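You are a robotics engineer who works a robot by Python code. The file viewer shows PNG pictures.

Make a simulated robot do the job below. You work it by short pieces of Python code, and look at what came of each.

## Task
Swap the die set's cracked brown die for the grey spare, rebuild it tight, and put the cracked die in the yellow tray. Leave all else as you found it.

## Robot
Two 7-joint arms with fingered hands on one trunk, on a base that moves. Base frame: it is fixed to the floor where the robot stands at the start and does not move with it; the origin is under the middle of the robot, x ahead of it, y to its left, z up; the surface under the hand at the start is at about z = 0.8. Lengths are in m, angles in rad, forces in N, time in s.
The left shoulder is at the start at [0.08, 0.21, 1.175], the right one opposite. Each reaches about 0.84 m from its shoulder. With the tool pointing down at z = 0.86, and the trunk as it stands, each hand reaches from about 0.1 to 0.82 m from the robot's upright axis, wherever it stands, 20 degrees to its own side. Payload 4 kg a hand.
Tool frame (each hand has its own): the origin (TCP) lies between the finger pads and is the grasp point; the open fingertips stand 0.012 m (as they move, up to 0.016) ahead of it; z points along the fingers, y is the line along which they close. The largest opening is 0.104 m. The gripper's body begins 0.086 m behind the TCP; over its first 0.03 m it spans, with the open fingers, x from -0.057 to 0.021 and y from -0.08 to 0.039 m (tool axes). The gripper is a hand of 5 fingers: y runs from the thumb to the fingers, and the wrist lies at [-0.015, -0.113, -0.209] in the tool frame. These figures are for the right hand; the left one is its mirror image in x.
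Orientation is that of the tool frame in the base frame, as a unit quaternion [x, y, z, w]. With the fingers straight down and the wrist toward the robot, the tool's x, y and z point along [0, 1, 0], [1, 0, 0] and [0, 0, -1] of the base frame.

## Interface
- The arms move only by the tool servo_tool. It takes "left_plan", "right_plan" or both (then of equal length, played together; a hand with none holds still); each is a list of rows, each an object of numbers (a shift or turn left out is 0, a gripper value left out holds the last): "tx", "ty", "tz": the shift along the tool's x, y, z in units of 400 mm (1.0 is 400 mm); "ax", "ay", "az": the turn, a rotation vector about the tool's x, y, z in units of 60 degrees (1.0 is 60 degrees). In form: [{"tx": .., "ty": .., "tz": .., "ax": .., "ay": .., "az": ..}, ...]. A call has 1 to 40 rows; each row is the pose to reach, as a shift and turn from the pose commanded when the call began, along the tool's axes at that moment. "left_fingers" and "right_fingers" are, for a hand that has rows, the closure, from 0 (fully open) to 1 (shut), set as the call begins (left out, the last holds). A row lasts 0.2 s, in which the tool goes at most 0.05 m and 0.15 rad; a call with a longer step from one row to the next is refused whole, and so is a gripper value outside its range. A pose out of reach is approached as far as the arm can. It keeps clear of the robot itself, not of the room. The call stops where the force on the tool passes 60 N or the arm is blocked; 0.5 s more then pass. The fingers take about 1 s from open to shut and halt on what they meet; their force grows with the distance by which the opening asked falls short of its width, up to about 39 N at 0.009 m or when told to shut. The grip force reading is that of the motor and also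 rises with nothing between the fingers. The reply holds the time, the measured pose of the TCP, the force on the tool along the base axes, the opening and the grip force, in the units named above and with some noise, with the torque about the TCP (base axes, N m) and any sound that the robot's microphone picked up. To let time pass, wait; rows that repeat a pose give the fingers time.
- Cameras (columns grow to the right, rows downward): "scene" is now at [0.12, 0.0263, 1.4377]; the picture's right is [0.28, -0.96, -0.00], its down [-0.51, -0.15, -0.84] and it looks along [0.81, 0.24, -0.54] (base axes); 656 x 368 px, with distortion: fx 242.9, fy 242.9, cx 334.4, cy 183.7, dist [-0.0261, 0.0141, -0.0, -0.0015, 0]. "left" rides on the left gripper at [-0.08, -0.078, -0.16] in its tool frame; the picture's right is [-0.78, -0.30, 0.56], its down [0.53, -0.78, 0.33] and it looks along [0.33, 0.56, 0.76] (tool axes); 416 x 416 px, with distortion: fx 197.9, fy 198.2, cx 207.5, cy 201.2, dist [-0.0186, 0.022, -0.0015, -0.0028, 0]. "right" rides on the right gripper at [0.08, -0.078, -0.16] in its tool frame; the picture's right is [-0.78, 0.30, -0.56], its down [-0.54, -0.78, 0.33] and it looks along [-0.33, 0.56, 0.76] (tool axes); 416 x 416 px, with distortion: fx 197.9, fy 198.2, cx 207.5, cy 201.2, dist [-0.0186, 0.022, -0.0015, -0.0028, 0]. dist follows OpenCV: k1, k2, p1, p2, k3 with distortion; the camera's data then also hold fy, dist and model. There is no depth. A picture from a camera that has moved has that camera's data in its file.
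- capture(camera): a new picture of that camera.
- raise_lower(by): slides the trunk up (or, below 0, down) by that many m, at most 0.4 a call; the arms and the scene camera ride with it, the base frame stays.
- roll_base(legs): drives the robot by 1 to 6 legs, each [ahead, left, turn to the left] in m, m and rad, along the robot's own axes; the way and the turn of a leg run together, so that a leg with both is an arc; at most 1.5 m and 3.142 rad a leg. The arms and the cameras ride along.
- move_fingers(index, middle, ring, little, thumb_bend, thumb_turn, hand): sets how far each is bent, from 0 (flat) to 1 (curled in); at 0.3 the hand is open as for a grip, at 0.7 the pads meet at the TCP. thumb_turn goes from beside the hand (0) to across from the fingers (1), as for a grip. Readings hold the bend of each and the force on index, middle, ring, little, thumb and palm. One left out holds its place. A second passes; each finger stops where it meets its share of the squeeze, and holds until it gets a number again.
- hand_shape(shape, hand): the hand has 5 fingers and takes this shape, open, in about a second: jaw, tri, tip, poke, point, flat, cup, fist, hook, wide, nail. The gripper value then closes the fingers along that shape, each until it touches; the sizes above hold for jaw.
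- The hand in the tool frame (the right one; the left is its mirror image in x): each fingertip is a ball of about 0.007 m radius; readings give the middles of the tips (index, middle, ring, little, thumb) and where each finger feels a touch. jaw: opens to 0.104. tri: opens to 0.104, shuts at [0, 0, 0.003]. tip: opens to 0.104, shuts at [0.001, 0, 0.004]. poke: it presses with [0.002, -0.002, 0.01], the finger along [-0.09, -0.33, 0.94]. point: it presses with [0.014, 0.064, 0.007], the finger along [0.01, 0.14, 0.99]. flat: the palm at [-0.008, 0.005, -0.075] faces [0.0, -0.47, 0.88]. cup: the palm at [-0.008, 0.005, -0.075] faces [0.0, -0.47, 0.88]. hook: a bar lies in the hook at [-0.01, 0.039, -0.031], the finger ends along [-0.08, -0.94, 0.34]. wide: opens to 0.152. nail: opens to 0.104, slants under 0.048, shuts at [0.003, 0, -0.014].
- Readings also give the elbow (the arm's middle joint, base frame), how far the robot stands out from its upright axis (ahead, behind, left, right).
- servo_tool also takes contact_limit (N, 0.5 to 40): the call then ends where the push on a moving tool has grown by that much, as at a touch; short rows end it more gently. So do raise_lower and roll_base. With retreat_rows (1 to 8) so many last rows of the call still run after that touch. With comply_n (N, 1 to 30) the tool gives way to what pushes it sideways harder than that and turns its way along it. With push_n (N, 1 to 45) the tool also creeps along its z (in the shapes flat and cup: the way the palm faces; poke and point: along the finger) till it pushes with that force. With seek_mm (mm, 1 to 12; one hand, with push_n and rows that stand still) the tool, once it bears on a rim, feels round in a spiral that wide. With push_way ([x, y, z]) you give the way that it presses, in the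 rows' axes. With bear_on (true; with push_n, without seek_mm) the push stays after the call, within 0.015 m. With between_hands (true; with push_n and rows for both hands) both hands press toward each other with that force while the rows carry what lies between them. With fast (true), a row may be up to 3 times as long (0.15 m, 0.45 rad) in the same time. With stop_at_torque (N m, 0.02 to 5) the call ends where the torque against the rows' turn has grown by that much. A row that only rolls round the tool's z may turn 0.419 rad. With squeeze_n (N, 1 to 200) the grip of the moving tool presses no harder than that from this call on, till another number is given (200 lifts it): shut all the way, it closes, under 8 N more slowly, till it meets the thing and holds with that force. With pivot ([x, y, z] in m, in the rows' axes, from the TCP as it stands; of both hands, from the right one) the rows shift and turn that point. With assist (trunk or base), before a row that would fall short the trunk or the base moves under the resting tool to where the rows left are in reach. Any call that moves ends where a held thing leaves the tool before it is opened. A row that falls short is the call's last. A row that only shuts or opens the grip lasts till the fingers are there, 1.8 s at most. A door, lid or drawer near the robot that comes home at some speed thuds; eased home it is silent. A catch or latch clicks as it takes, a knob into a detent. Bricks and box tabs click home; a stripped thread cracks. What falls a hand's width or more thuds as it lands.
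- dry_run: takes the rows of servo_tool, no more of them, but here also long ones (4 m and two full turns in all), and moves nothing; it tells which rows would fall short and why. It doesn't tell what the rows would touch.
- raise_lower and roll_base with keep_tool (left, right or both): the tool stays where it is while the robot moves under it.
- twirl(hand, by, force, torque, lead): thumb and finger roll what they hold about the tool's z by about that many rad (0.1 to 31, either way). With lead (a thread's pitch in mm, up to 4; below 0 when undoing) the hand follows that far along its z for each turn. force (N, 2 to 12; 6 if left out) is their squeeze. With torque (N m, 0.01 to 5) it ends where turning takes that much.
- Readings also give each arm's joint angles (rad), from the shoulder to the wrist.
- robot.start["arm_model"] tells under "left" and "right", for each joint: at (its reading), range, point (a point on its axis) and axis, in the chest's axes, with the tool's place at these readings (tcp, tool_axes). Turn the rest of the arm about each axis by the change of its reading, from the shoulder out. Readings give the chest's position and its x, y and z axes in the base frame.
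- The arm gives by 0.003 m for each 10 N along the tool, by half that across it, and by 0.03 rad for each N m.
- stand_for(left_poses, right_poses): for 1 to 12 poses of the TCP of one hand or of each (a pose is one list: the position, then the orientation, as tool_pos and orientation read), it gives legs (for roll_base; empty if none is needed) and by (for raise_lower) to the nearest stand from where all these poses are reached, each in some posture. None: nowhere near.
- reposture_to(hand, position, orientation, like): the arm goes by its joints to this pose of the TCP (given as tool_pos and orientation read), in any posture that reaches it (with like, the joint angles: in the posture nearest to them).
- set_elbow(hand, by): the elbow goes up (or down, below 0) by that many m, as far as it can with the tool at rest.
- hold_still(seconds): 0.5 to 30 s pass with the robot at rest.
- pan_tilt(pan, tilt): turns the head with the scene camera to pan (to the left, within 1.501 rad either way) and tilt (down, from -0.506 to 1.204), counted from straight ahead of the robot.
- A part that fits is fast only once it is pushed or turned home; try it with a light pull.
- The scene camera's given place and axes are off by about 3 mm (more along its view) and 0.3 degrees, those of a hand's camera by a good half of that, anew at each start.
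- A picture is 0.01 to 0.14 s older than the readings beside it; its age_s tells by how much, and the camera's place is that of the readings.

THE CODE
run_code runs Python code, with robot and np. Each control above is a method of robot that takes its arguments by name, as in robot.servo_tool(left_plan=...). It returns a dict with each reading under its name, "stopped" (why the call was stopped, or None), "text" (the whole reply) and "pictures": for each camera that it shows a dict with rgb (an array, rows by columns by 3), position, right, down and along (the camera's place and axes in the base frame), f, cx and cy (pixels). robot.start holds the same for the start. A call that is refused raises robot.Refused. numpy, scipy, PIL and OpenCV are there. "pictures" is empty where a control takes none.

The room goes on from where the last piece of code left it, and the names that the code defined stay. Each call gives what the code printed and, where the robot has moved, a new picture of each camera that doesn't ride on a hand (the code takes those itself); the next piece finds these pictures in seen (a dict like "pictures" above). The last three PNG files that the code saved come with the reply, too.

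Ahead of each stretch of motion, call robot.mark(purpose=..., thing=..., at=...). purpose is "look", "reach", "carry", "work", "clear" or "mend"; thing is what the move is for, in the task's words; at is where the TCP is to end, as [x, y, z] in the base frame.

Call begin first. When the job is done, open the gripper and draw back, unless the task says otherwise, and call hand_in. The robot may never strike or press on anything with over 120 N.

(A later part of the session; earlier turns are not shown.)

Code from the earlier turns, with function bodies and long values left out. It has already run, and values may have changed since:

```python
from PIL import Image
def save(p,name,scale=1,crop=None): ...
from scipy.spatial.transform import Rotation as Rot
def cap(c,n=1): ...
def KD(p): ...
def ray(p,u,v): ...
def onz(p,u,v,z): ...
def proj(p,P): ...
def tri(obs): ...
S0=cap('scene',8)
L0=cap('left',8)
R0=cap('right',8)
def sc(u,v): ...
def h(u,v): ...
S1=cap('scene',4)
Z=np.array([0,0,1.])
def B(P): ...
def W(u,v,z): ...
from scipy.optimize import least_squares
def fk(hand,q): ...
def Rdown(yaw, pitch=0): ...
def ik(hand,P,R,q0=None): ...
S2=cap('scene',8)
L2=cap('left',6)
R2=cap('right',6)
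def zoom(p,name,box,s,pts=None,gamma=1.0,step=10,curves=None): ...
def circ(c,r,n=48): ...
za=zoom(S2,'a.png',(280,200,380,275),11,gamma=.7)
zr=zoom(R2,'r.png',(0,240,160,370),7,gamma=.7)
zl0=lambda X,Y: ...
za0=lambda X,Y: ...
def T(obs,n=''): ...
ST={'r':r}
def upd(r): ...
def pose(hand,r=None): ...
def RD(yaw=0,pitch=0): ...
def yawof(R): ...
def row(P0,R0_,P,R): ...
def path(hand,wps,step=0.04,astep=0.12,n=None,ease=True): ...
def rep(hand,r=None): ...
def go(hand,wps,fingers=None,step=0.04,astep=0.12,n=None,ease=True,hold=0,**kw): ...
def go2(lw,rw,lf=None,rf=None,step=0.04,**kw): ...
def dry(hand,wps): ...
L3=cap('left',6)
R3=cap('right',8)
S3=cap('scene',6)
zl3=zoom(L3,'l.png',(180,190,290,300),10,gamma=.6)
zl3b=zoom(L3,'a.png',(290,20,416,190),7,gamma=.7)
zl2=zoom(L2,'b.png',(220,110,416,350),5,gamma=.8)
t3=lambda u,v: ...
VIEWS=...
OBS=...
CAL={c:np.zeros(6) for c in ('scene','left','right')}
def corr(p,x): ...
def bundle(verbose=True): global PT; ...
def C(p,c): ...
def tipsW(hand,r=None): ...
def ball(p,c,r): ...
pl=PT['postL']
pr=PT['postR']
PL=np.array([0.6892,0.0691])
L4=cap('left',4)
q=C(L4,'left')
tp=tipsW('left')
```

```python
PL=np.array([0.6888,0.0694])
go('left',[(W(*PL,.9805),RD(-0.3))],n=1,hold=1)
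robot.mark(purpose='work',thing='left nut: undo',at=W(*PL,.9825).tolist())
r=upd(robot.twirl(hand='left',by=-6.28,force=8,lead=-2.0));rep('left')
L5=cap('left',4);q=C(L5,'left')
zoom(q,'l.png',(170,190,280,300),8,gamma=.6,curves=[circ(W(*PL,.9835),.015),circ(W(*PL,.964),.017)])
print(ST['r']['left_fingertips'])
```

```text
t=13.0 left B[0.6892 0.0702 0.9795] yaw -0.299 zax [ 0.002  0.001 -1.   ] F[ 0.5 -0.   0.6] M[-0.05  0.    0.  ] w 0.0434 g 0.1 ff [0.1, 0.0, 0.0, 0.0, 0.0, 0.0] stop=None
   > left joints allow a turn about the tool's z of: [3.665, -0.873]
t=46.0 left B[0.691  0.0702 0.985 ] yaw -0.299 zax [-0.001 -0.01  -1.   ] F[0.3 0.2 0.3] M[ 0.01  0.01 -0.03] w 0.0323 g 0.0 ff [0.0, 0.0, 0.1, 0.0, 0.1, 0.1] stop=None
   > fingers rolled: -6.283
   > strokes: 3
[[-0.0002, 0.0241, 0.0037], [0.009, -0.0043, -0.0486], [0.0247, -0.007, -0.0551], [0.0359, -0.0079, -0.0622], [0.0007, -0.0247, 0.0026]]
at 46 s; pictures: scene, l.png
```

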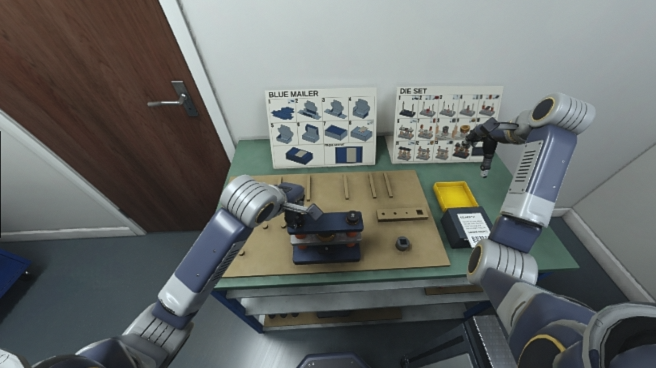

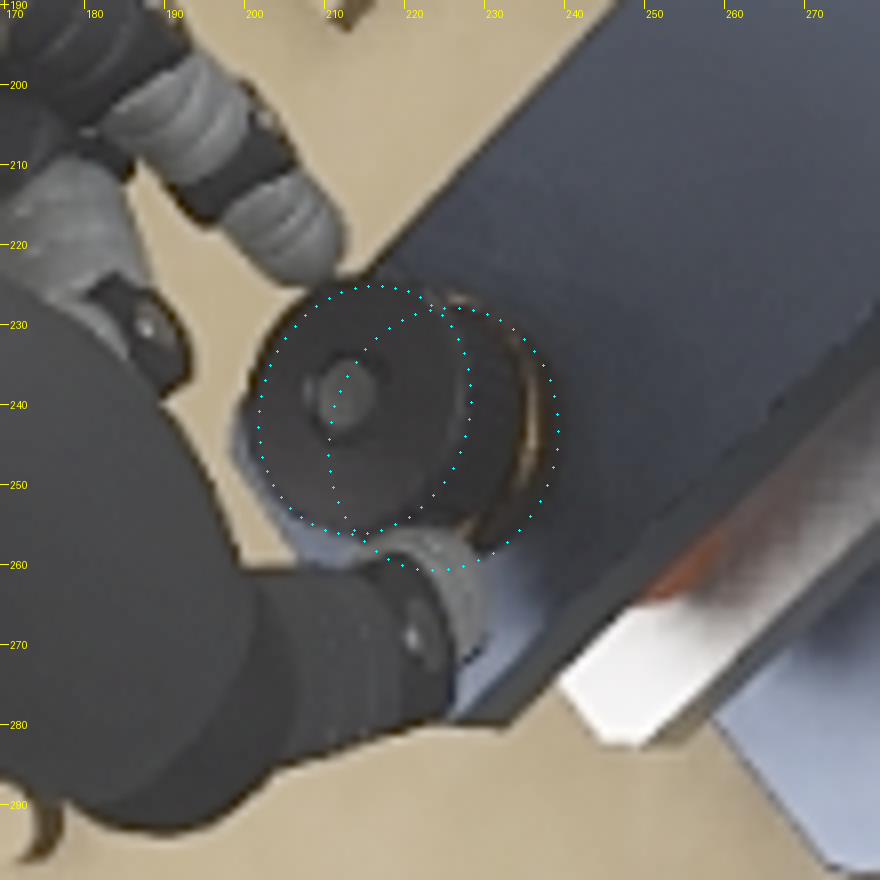

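```python
S5=cap('scene',8)
def side(ps,name,box,s,gamma=.7):
    ims=[Image.fromarray((255*(p['rgb']/255.)**gamma).astype(np.uint8)).crop(box).resize(((box[2]-box[0])*s,(box[3]-box[1])*s),Image.BICUBIC) for p in ps]
    o=Image.new('RGB',(sum(i.width for i in ims),ims[0].height));x=0
    for i in ims:o.paste(i,(x,0));x+=i.width
    o.save(name)
side([S3,S5],'a.png',(280,200,380,275),7)
L5=cap('left',10)
q=C(L5,'left');print(ST['r']['left_joint angles'],S3['position'],S5['position'])
zl5=zoom(q,'l.png',(180,60,400,330),5,gamma=.5,pts=[PT[k] for k in ('postL','postR','h1','h2','pin','p1','p2')])
```

```text
[0.548, 0.555, -1.075, 1.958, 0.293, -1.569, 0.431] [0.3301 0.0734 1.5134] [0.3299 0.0735 1.5125]
at 46 s; pictures: a.png, l.png
```

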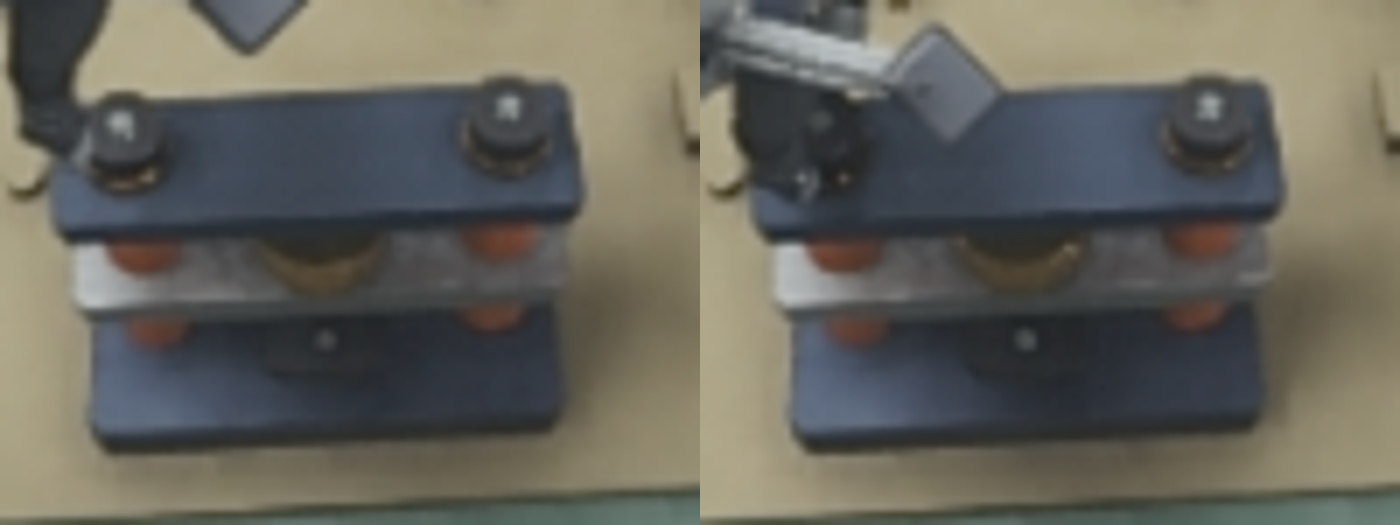

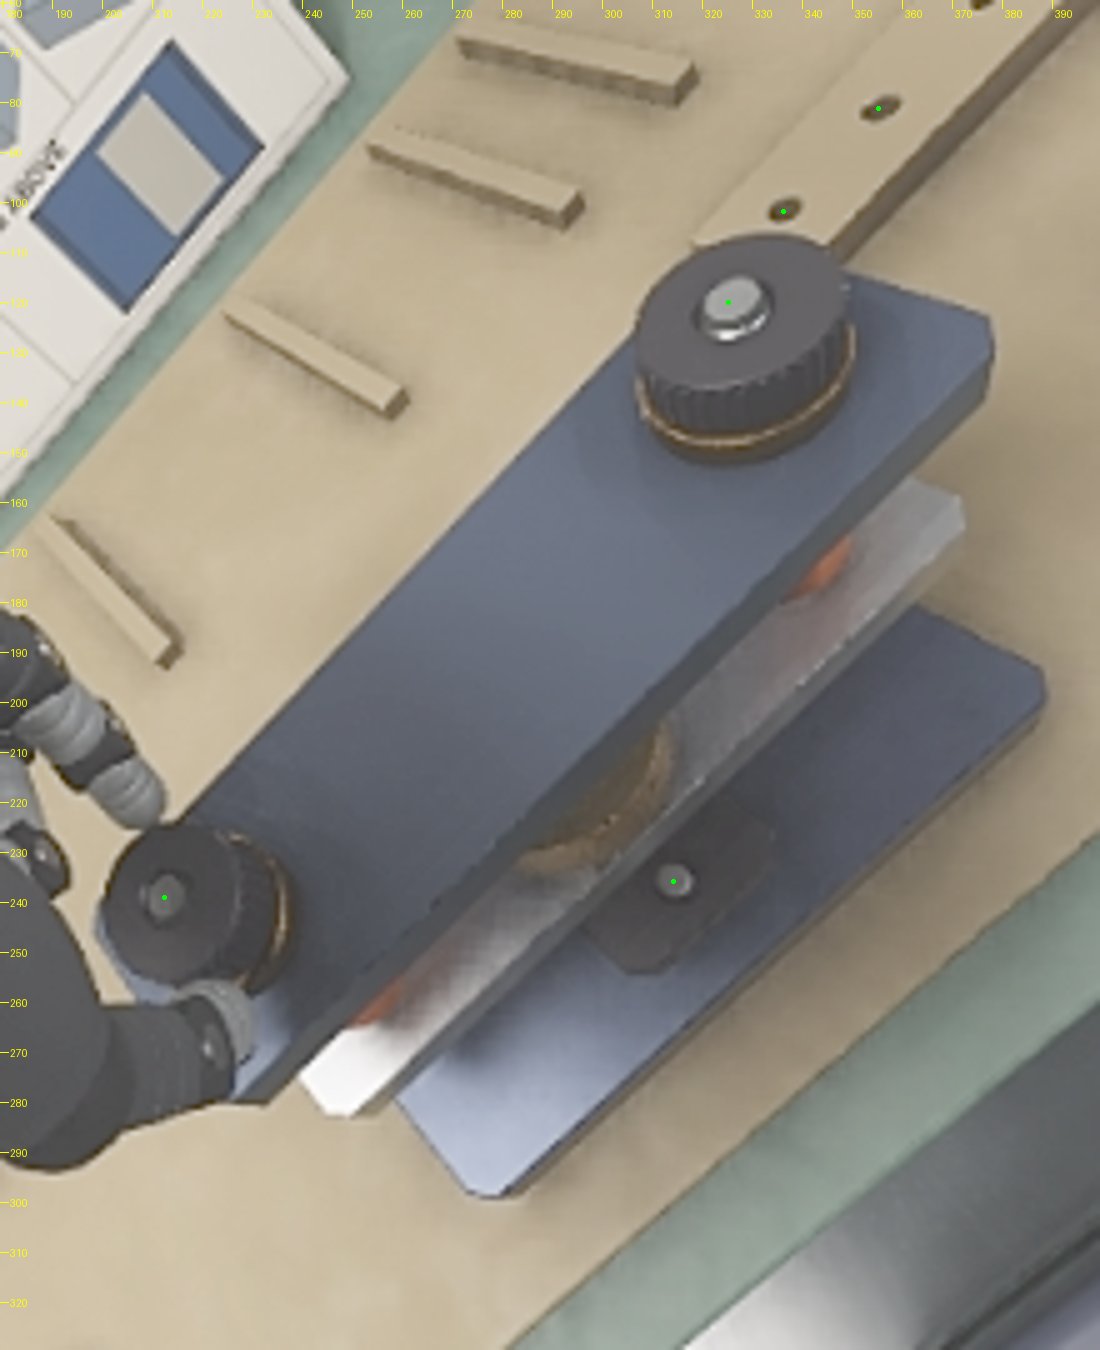

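```python
ps=[robot.capture(camera='left')['pictures']['left'] for _ in range(8)]
print(np.std([p['position'] for p in ps],0),np.std([p['along'] for p in ps],0))
PL=B(PT['postL'])[:2]
zoom(q,'l.png',(190,210,250,270),16,gamma=.45,curves=[circ(W(*PL,.9835),.015),circ(W(*PL,.9875),.015),circ(W(*PL,.964),.017)])
zoom(q,'a.png',(190,210,250,270),16,gamma=.45)
def tool_from_cam(p,hand):
    s=-1 if hand=='left' else 1
    return None
Pm,Rm=pose('left');print(Rm.T@(L5['position']-Pm),Rm.T@L5['right'],Rm.T@L5['along'])
```

```text
[0. 0. 0.] [0. 0. 0.]
[-0.08   -0.0787 -0.1605] [-0.776  -0.2971  0.5562] [0.3324 0.557  0.7612]
at 46 s; pictures: l.png, a.png
```

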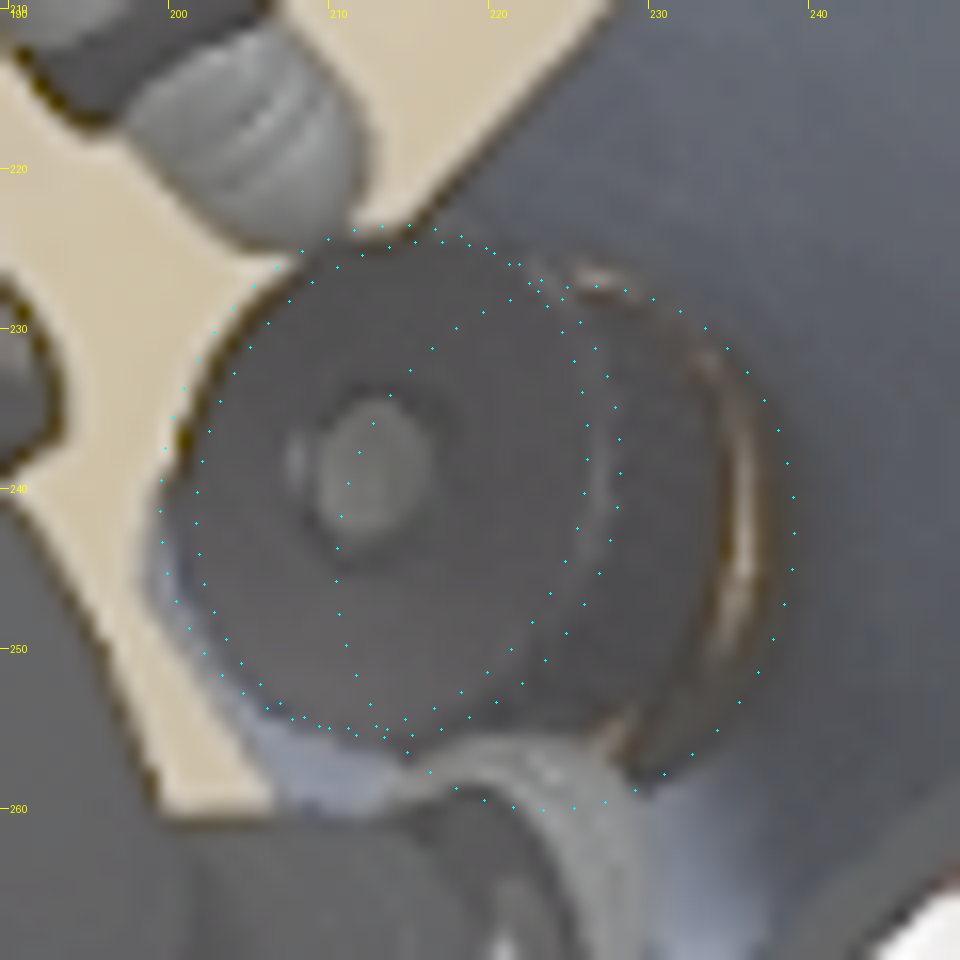

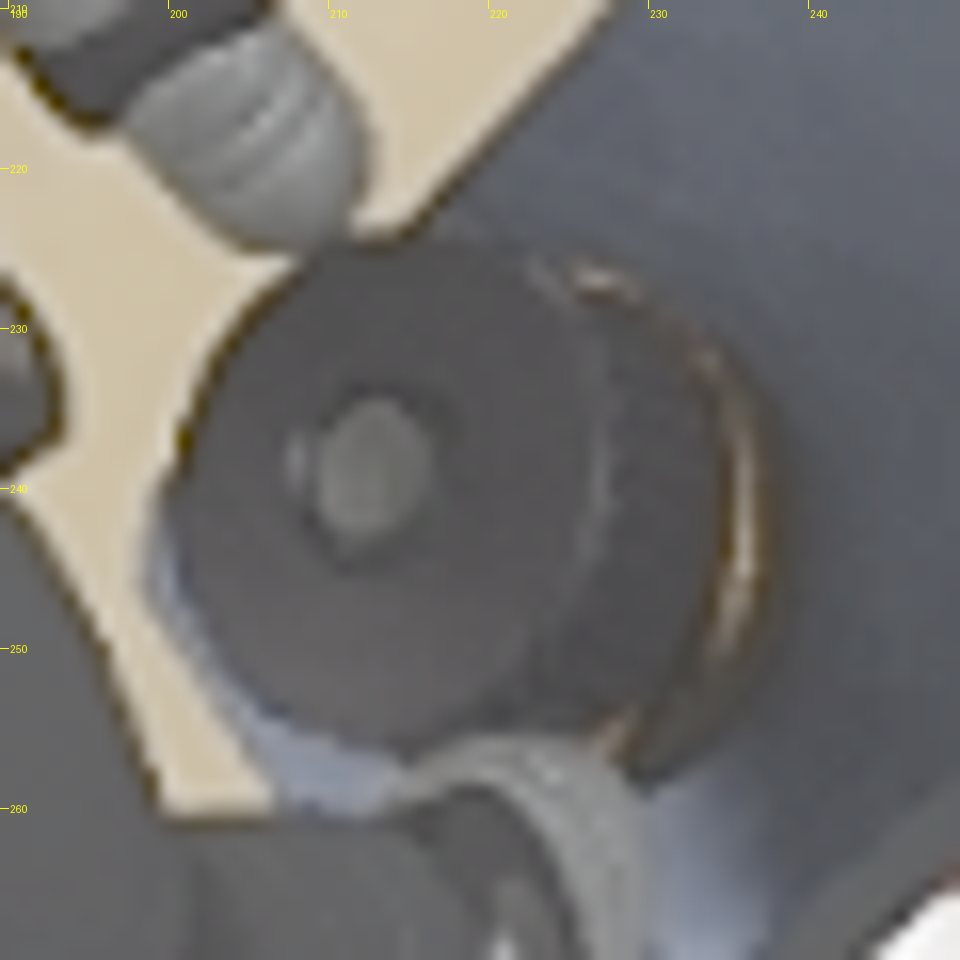

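```python
import time
t0=time.time()
robot.mark(purpose='work',thing='left nut: undo',at=W(*PL,.988).tolist())
go('left',[(W(*PL,.982),RD(-0.3))],n=1,hold=1)
r=upd(robot.twirl(hand='left',by=-18.85,force=6,lead=-2.0));rep('left')
print(time.time()-t0)
L6=cap('left',4);q=C(L6,'left')
zoom(q,'l.png',(185,205,255,275),14,gamma=.45,curves=[circ(W(*PL,.9915),.015),circ(W(*PL,.964),.017)])
print(ST['r']['left_fingertips'])
```

```text
t=46.5 left B[0.6893 0.0704 0.9812] yaw -0.299 zax [-0.002 -0.001 -1.   ] F[-0.2  0.5 -0.5] M[0.   0.01 0.  ] w 0.0323 g 0.1 ff [0.0, 0.0, 0.0, 0.1, 0.0, 0.0] stop=None
   > left joints allow a turn about the tool's z of: [3.665, -0.873]
t=118.6 left B[0.6906 0.0691 0.9882] yaw 0.241 zax [ 0.014 -0.025 -1.   ] F[-1.  -0.1  0.1] M[-0.07 -0.    0.  ] w 0.0341 g 0.1 ff [0.2, 0.0, 0.0, 0.0, 0.0, 0.1] stop=None
   > fingers rolled: -16.232
   > strokes: 6
237.54352951049805
[[-0.0002, 0.0241, 0.0037], [0.0085, -0.0034, -0.0468], [0.0247, -0.007, -0.0551], [0.0359, -0.0079, -0.0622], [0.0007, -0.0247, 0.0026]]
at 119 s; pictures: scene, l.png
```

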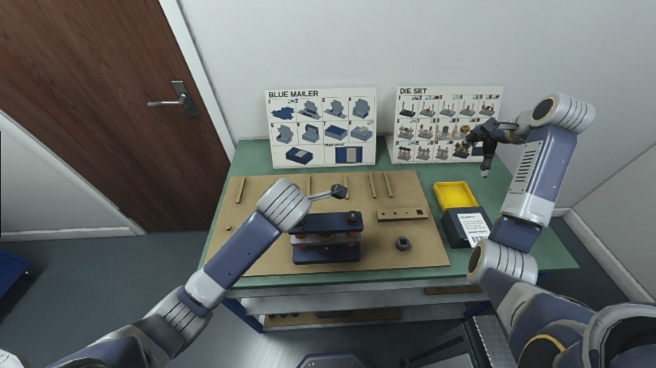

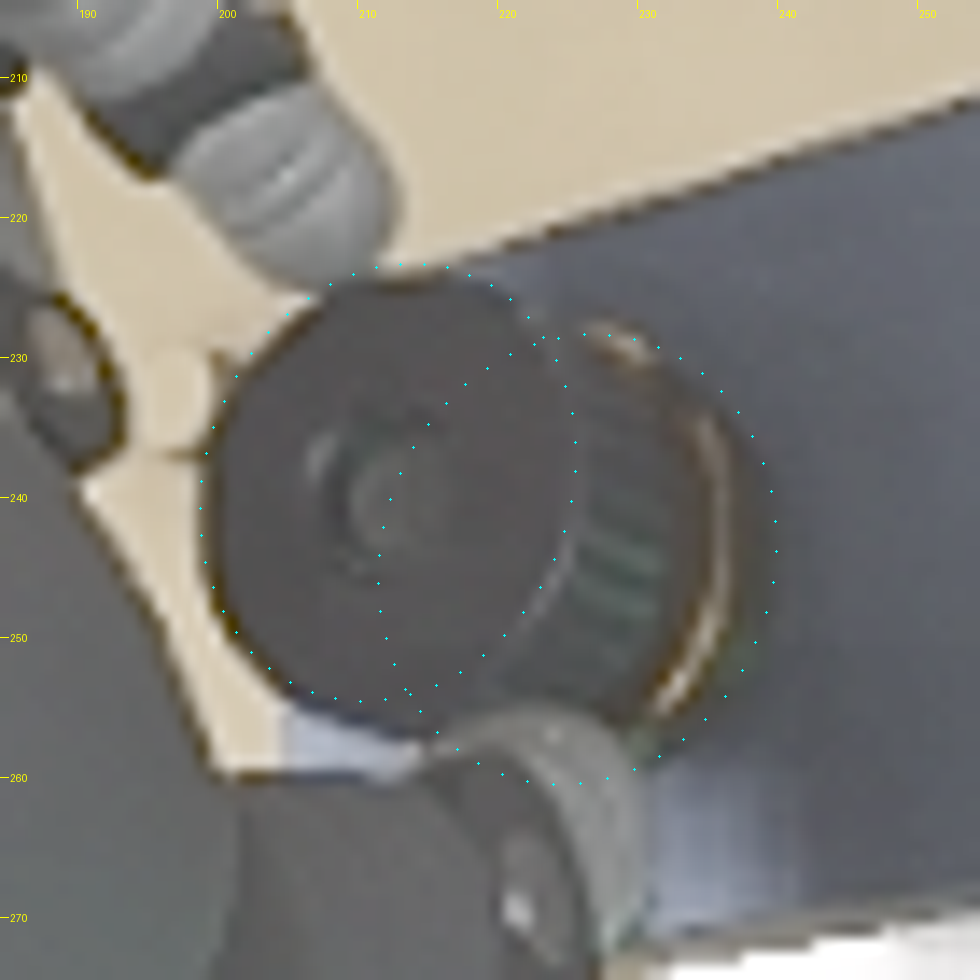

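```python
r=upd(robot.twirl(hand='left',by=-16,force=6,lead=-2.0));rep('left')
L6=cap('left',4);q=C(L6,'left')
zoom(q,'l.png',(185,205,255,275),14,gamma=.45,curves=[circ(W(*PL,.9955),.015),circ(W(*PL,.964),.017)])
print(ST['r']['left_fingertips'])
```

```text
t=150.0 left B[0.6893 0.0723 0.9943] yaw 0.253 zax [ 0.02  -0.017 -1.   ] F[ 0.6 -0.5 -0.7] M[-0.   -0.02  0.  ] w 0.0257 g 6.0 ff [5.0, 0.1, 0.1, 0.0, 4.5, 0.0] stop=it has come off its thread and is still held
   > fingers rolled: -6.283
   > strokes: 3
   > stopped: it has come off its thread and is still held
[[0.0004, 0.0206, 0.0041], [0.0079, -0.0014, -0.0585], [0.0254, -0.0047, -0.0663], [0.0356, -0.0048, -0.072], [-0.0004, -0.0222, 0.0036]]
at 150 s; pictures: scene, l.png
```

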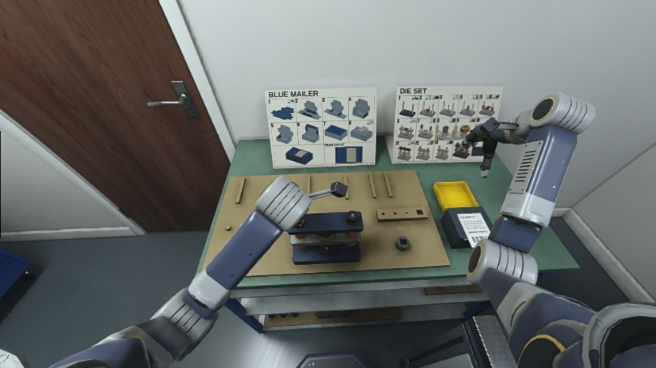

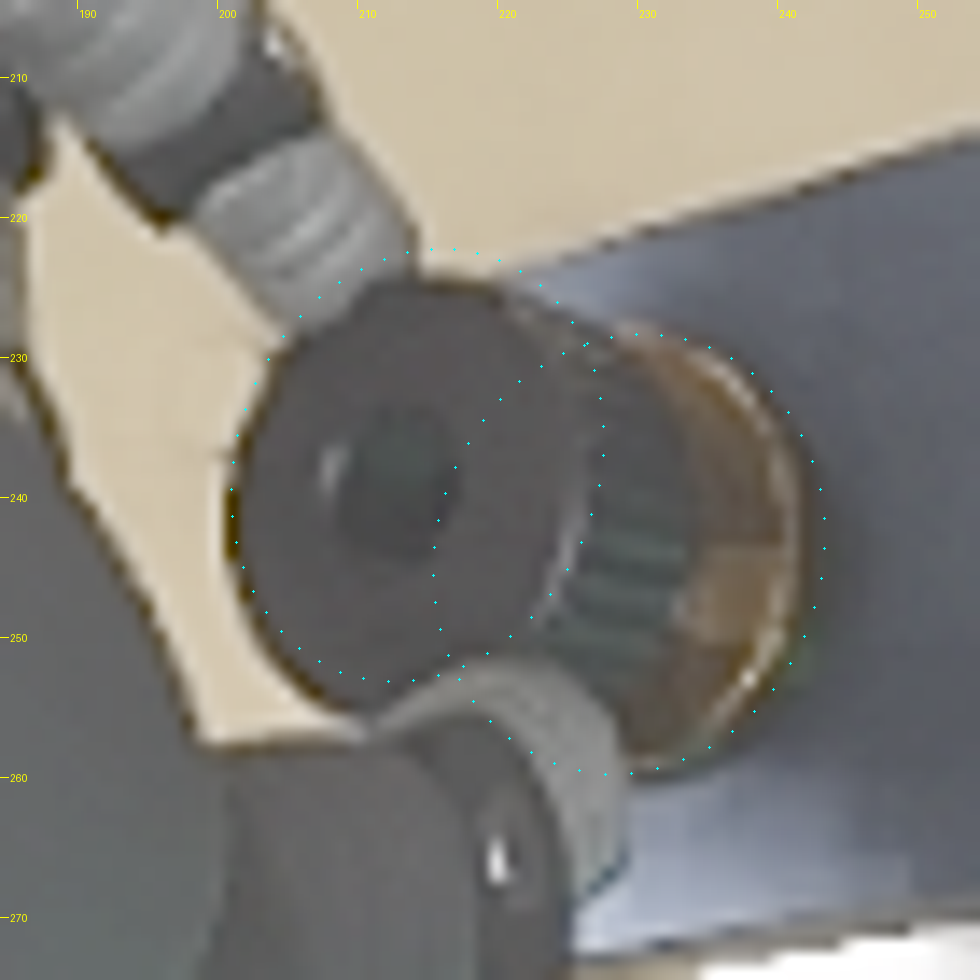

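```python
N1=np.array([0.69,0.208]);N2=np.array([0.69,0.165])
robot.mark(purpose='carry',thing='left nut to the board',at=W(*N1,.824).tolist())
P,R=pose('left')
go('left',[(P+[0,0,.012],R)],step=0.008,ease=False)
go('left',[(W(.69,.09,1.02),RD(.15)),(W(.69,.19,.99),RD(-.2)),(W(*N1,.90),RD(-.3)),(W(*N1,.836),RD(-.3))])
L7=cap('left',4);q=C(L7,'left');save(L7,'l.png',2)
go('left',[(W(*N1,.818),RD(-.3))],step=0.003,ease=False,contact_limit=2.5)
```

```text
t=150.8 left B[0.6891 0.0717 1.0089] yaw 0.253 zax [ 0.02  -0.017 -1.   ] F[ 0.3  0.8 -0.8] M[ 0.03 -0.01  0.01] w 0.0279 g 39.1 ff [30.9, 0.0, 0.1, 0.0, 30.7, 0.0] stop=None
   > left joints allow a turn about the tool's z of: [4.189, -0.175]
t=153.2 left B[0.6897 0.2054 0.8645] yaw -0.299 zax [ 0.003 -0.001 -1.   ] F[ 0.2 -0.3 -0.2] M[-0.01 -0.01  0.  ] w 0.0047 g 0.1 ff [0.1, 0.0, 0.1, 0.0, 0.0, 0.1] stop=stopped in row 10 (left hand): the held thing left the tool; the commanded pose is now the measured one
   > left joints allow a turn about the tool's z of: [3.316, -1.745]
   > stopped in row 10 (left hand): the held thing left the tool; the commanded pose is now the measured one
t=156.8 left B[0.6902 0.2081 0.8187] yaw -0.301 zax [ 0.002 -0.003 -1.   ] F[0.5 0.2 1. ] M[ 0.02 -0.01 -0.03] w 0.0002 g 38.9 ff [0.0, 0.1, 0.1, 0.0, 0.0, 0.0] stop=None
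   > left joints allow a turn about the tool's z of: [3.142, -2.094]
at 157 s; pictures: scene, l.png
```

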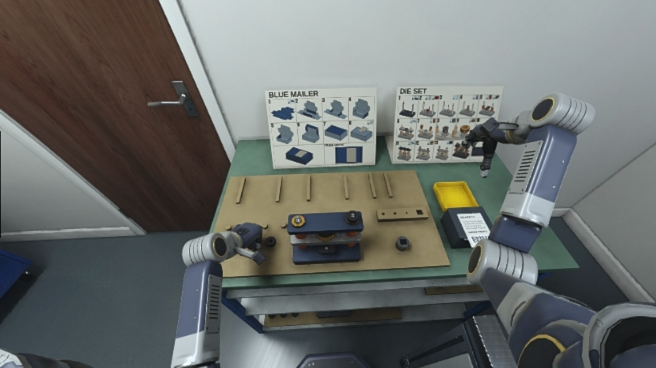

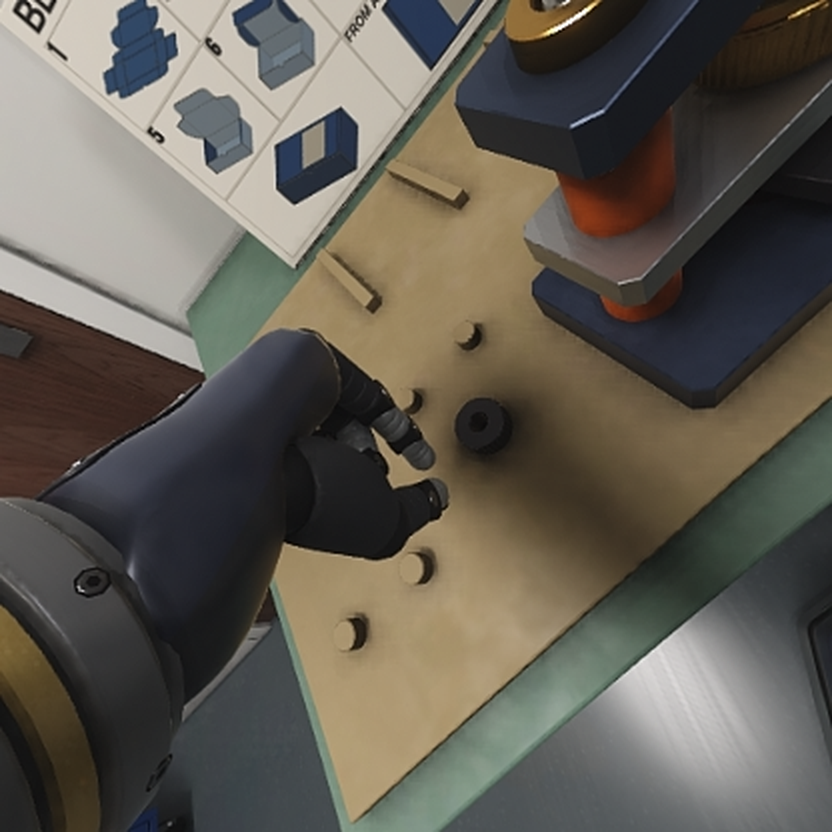

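```python
L8=cap('left',4);q=C(L8,'left')
zl8=zoom(q,'l.png',(150,120,330,300),6,gamma=.6)
zl7=zoom(C(L7,'left'),'a.png',(200,170,290,260),10,gamma=.5)
zl7b=zoom(C(L7,'left'),'b.png',(220,0,416,215),5,gamma=.6)
```

```text
at 157 s; pictures: l.png, a.png, b.png
```

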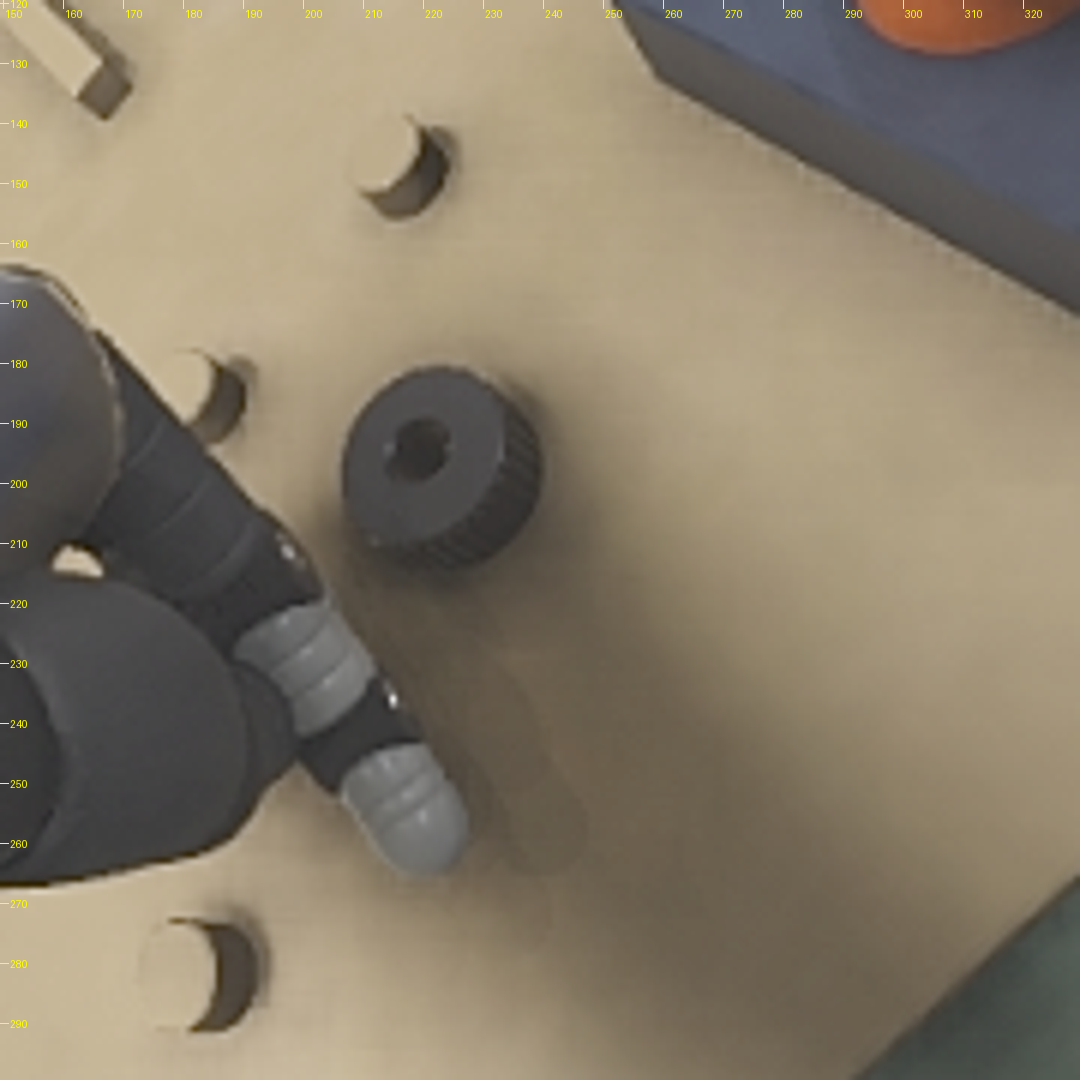

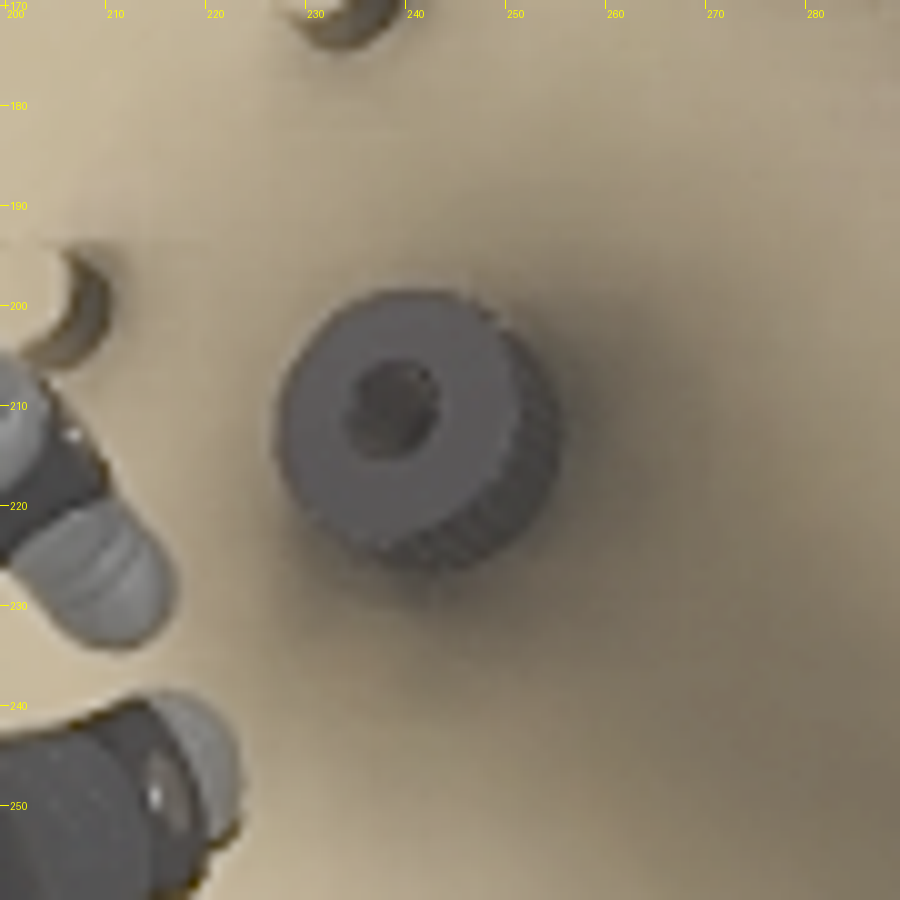

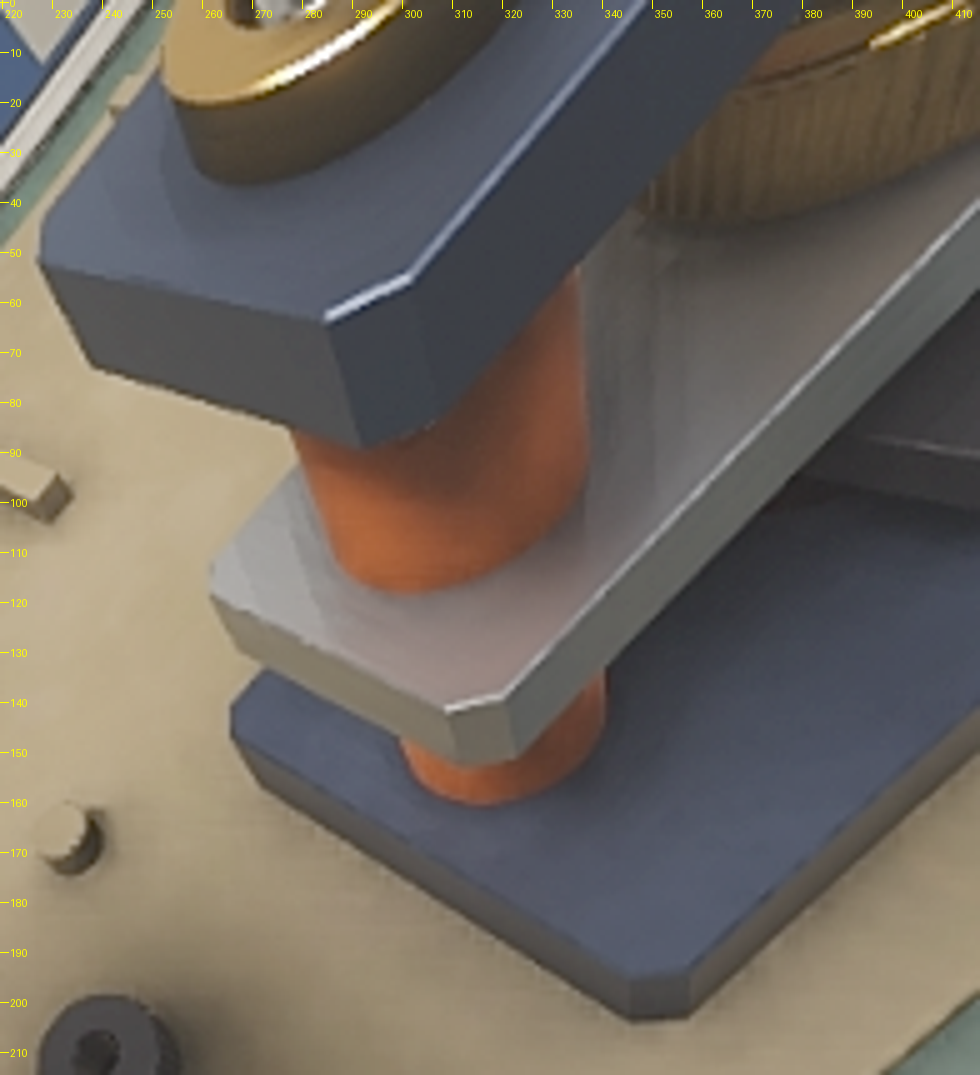

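```python
NUT1=T([(C(L7,'left'),*zl7(394,410)),(C(L8,'left'),*zl8(418,450))],'nut1')
print(B(onz(C(L8,'left'),*zl8(418,450),.826)),B(onz(C(L7,'left'),*zl7(394,410),.826)))
class Stop(Exception):pass
def mv(hand,wps,**kw):
    r=go(hand,wps,**kw)
    if r['stopped']: raise Stop(r['stopped'])
    return r
PR=B(PT['postR'])[:2]
robot.mark(purpose='reach',thing='right nut',at=W(*PR,.980).tolist())
mv('left',[(W(.69,.208,.86),None)],squeeze_n=6,ease=False)
mv('left',[(W(.69,.19,.98),RD(-.3)),(W(.69,.10,1.035),RD(-.35)),(W(.689,-.04,1.035),RD(-.45)),(W(*PR,1.008),RD(-.5))],fingers=0.55,squeeze_n=6,hold=1)
L9=cap('left',4);q=C(L9,'left');save(L9,'l.png',2)
zl9=zoom(q,'a.png',(170,190,280,300),8,gamma=.6,curves=[circ(W(*PR,.9835),.015),circ(W(*PR,.964),.017)])
print(ST['r']['left_fingertips'])
```

```text
nut1 [0.7094 0.1709 0.8318] [array([-0.2,  0.2]), array([ 0.2, -0.2])]
[0.714  0.1718 0.826 ] [0.713  0.1712 0.826 ]
t=157.6 left B[0.6901 0.2061 0.8597] yaw -0.299 zax [ 0.004  0.    -1.   ] F[ 0.1 -0.2 -1.1] M[-0.06 -0.02  0.  ] w 0.0002 g 9.2 ff [0.0, 0.1, 0.0, 0.1, 0.0, 0.1] stop=None
   > left joints allow a turn about the tool's z of: [3.316, -1.745]
t=160.8 left B[ 0.6894 -0.0736  1.0111] yaw -0.501 zax [-0.005 -0.004 -1.   ] F[-0.3  0.4  0.3] M[-0.01 -0.01 -0.06] w 0.0458 g 0.0 ff [0.1, 0.1, 0.1, 0.0, 0.1, 0.0] stop=None
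   > left joints allow a turn about the tool's z of: [2.618, -0.873]
[[-0.0001, 0.0299, 0.0038], [0.0092, -0.0039, -0.0469], [0.0249, -0.0073, -0.055], [0.0373, -0.008, -0.0627], [0.0001, -0.0311, 0.0031]]
at 161 s; pictures: scene, l.png, a.png
```

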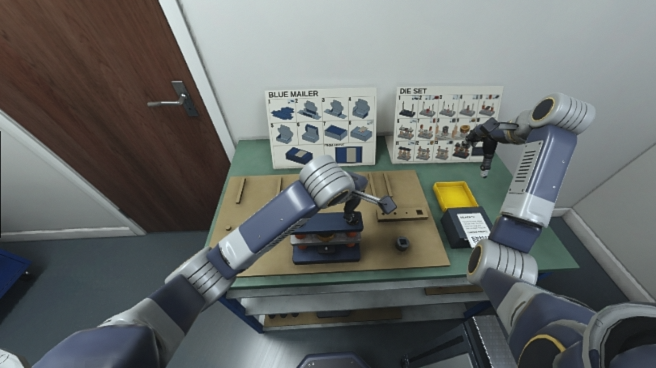

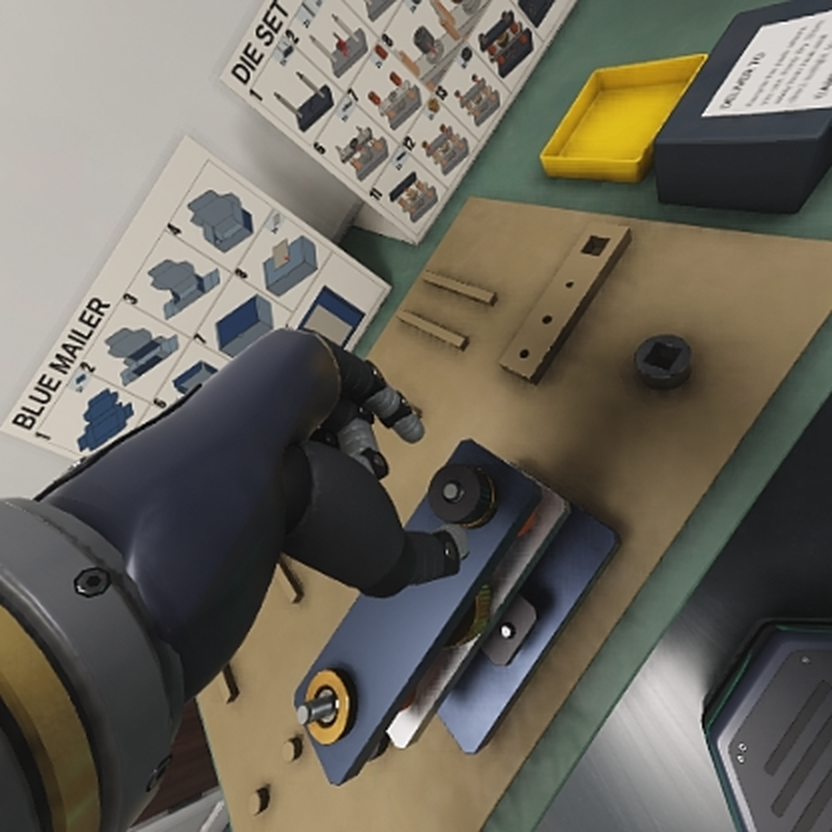

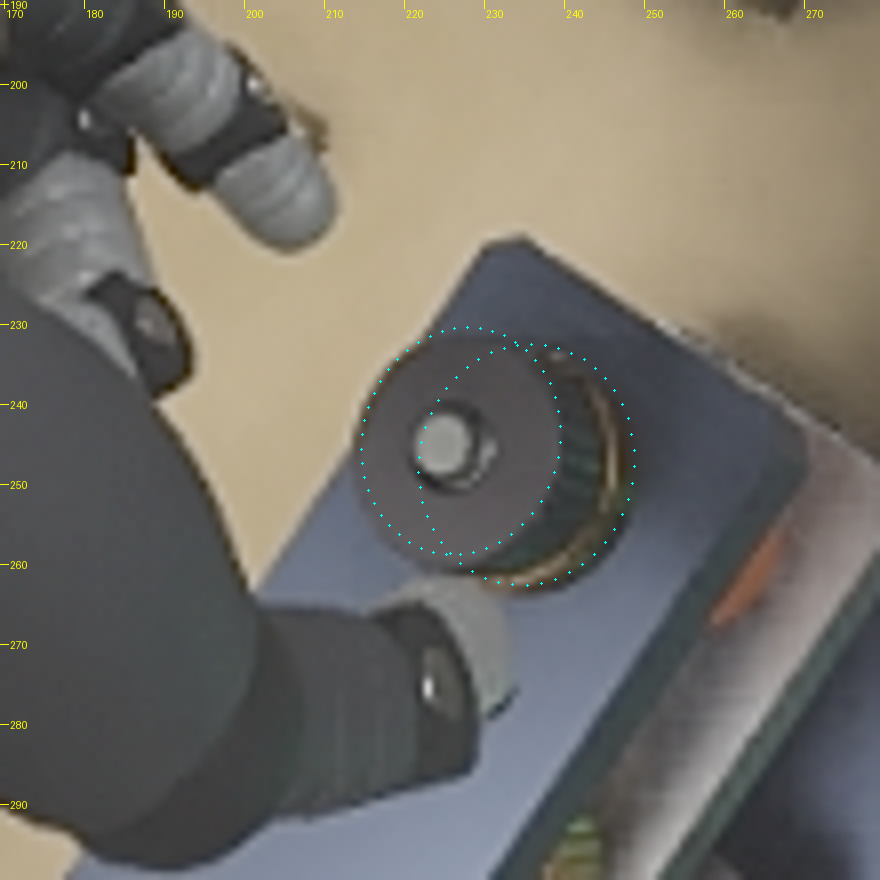

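```python
def camM(p): return Rot.from_matrix(np.stack([p['right'],p['down'],p['along']],1)).as_matrix()
print(L9['position'])
L9=cap('left',6);print(L9['position'])
Pm,Rm=pose('left');print(Rm.T@(L9['position']-Pm),Rm.T@camM(L9))
for p in (L0,):
    Pm,Rm=pose('left',robot.start);print(Rm.T@(p['position']-Pm),Rm.T@camM(p))
Pm,Rm=pose('right',robot.start);print(Rm.T@(R0['position']-Pm),Rm.T@camM(R0))
q=C(L9,'left')
zl9=zoom(q,'a.png',(170,190,280,300),8,gamma=.6,curves=[circ(W(*PR,.9835),.015),circ(W(*PR,.964),.017)])
zl9b=zoom(q,'l.png',(130,150,370,400),5,gamma=.6,pts=[PT[k] for k in PT])
im=Image.fromarray(L9['rgb']).crop((100,0,300,130)).resize((1400,910),Image.LANCZOS).rotate(-52,expand=True,resample=Image.BICUBIC);im.save('b.png')
```

```text
[0.5924 0.0276 1.1713]
[0.5924 0.0276 1.1713]
[-0.0806 -0.0776 -0.1596] [[-0.7752  0.5368  0.3331]
 [-0.2971 -0.7751  0.5577]
 [ 0.5575  0.3334  0.7603]]
[-0.0804 -0.0782 -0.1601] [[-0.7758  0.5357  0.3335]
 [-0.296  -0.7757  0.5574]
 [ 0.5573  0.3337  0.7603]]
[ 0.081  -0.0761 -0.1619] [[-0.7753 -0.5359 -0.3343]
 [ 0.2967 -0.7762  0.5563]
 [-0.5575  0.3321  0.7608]]
at 161 s; pictures: a.png, l.png, b.png
```

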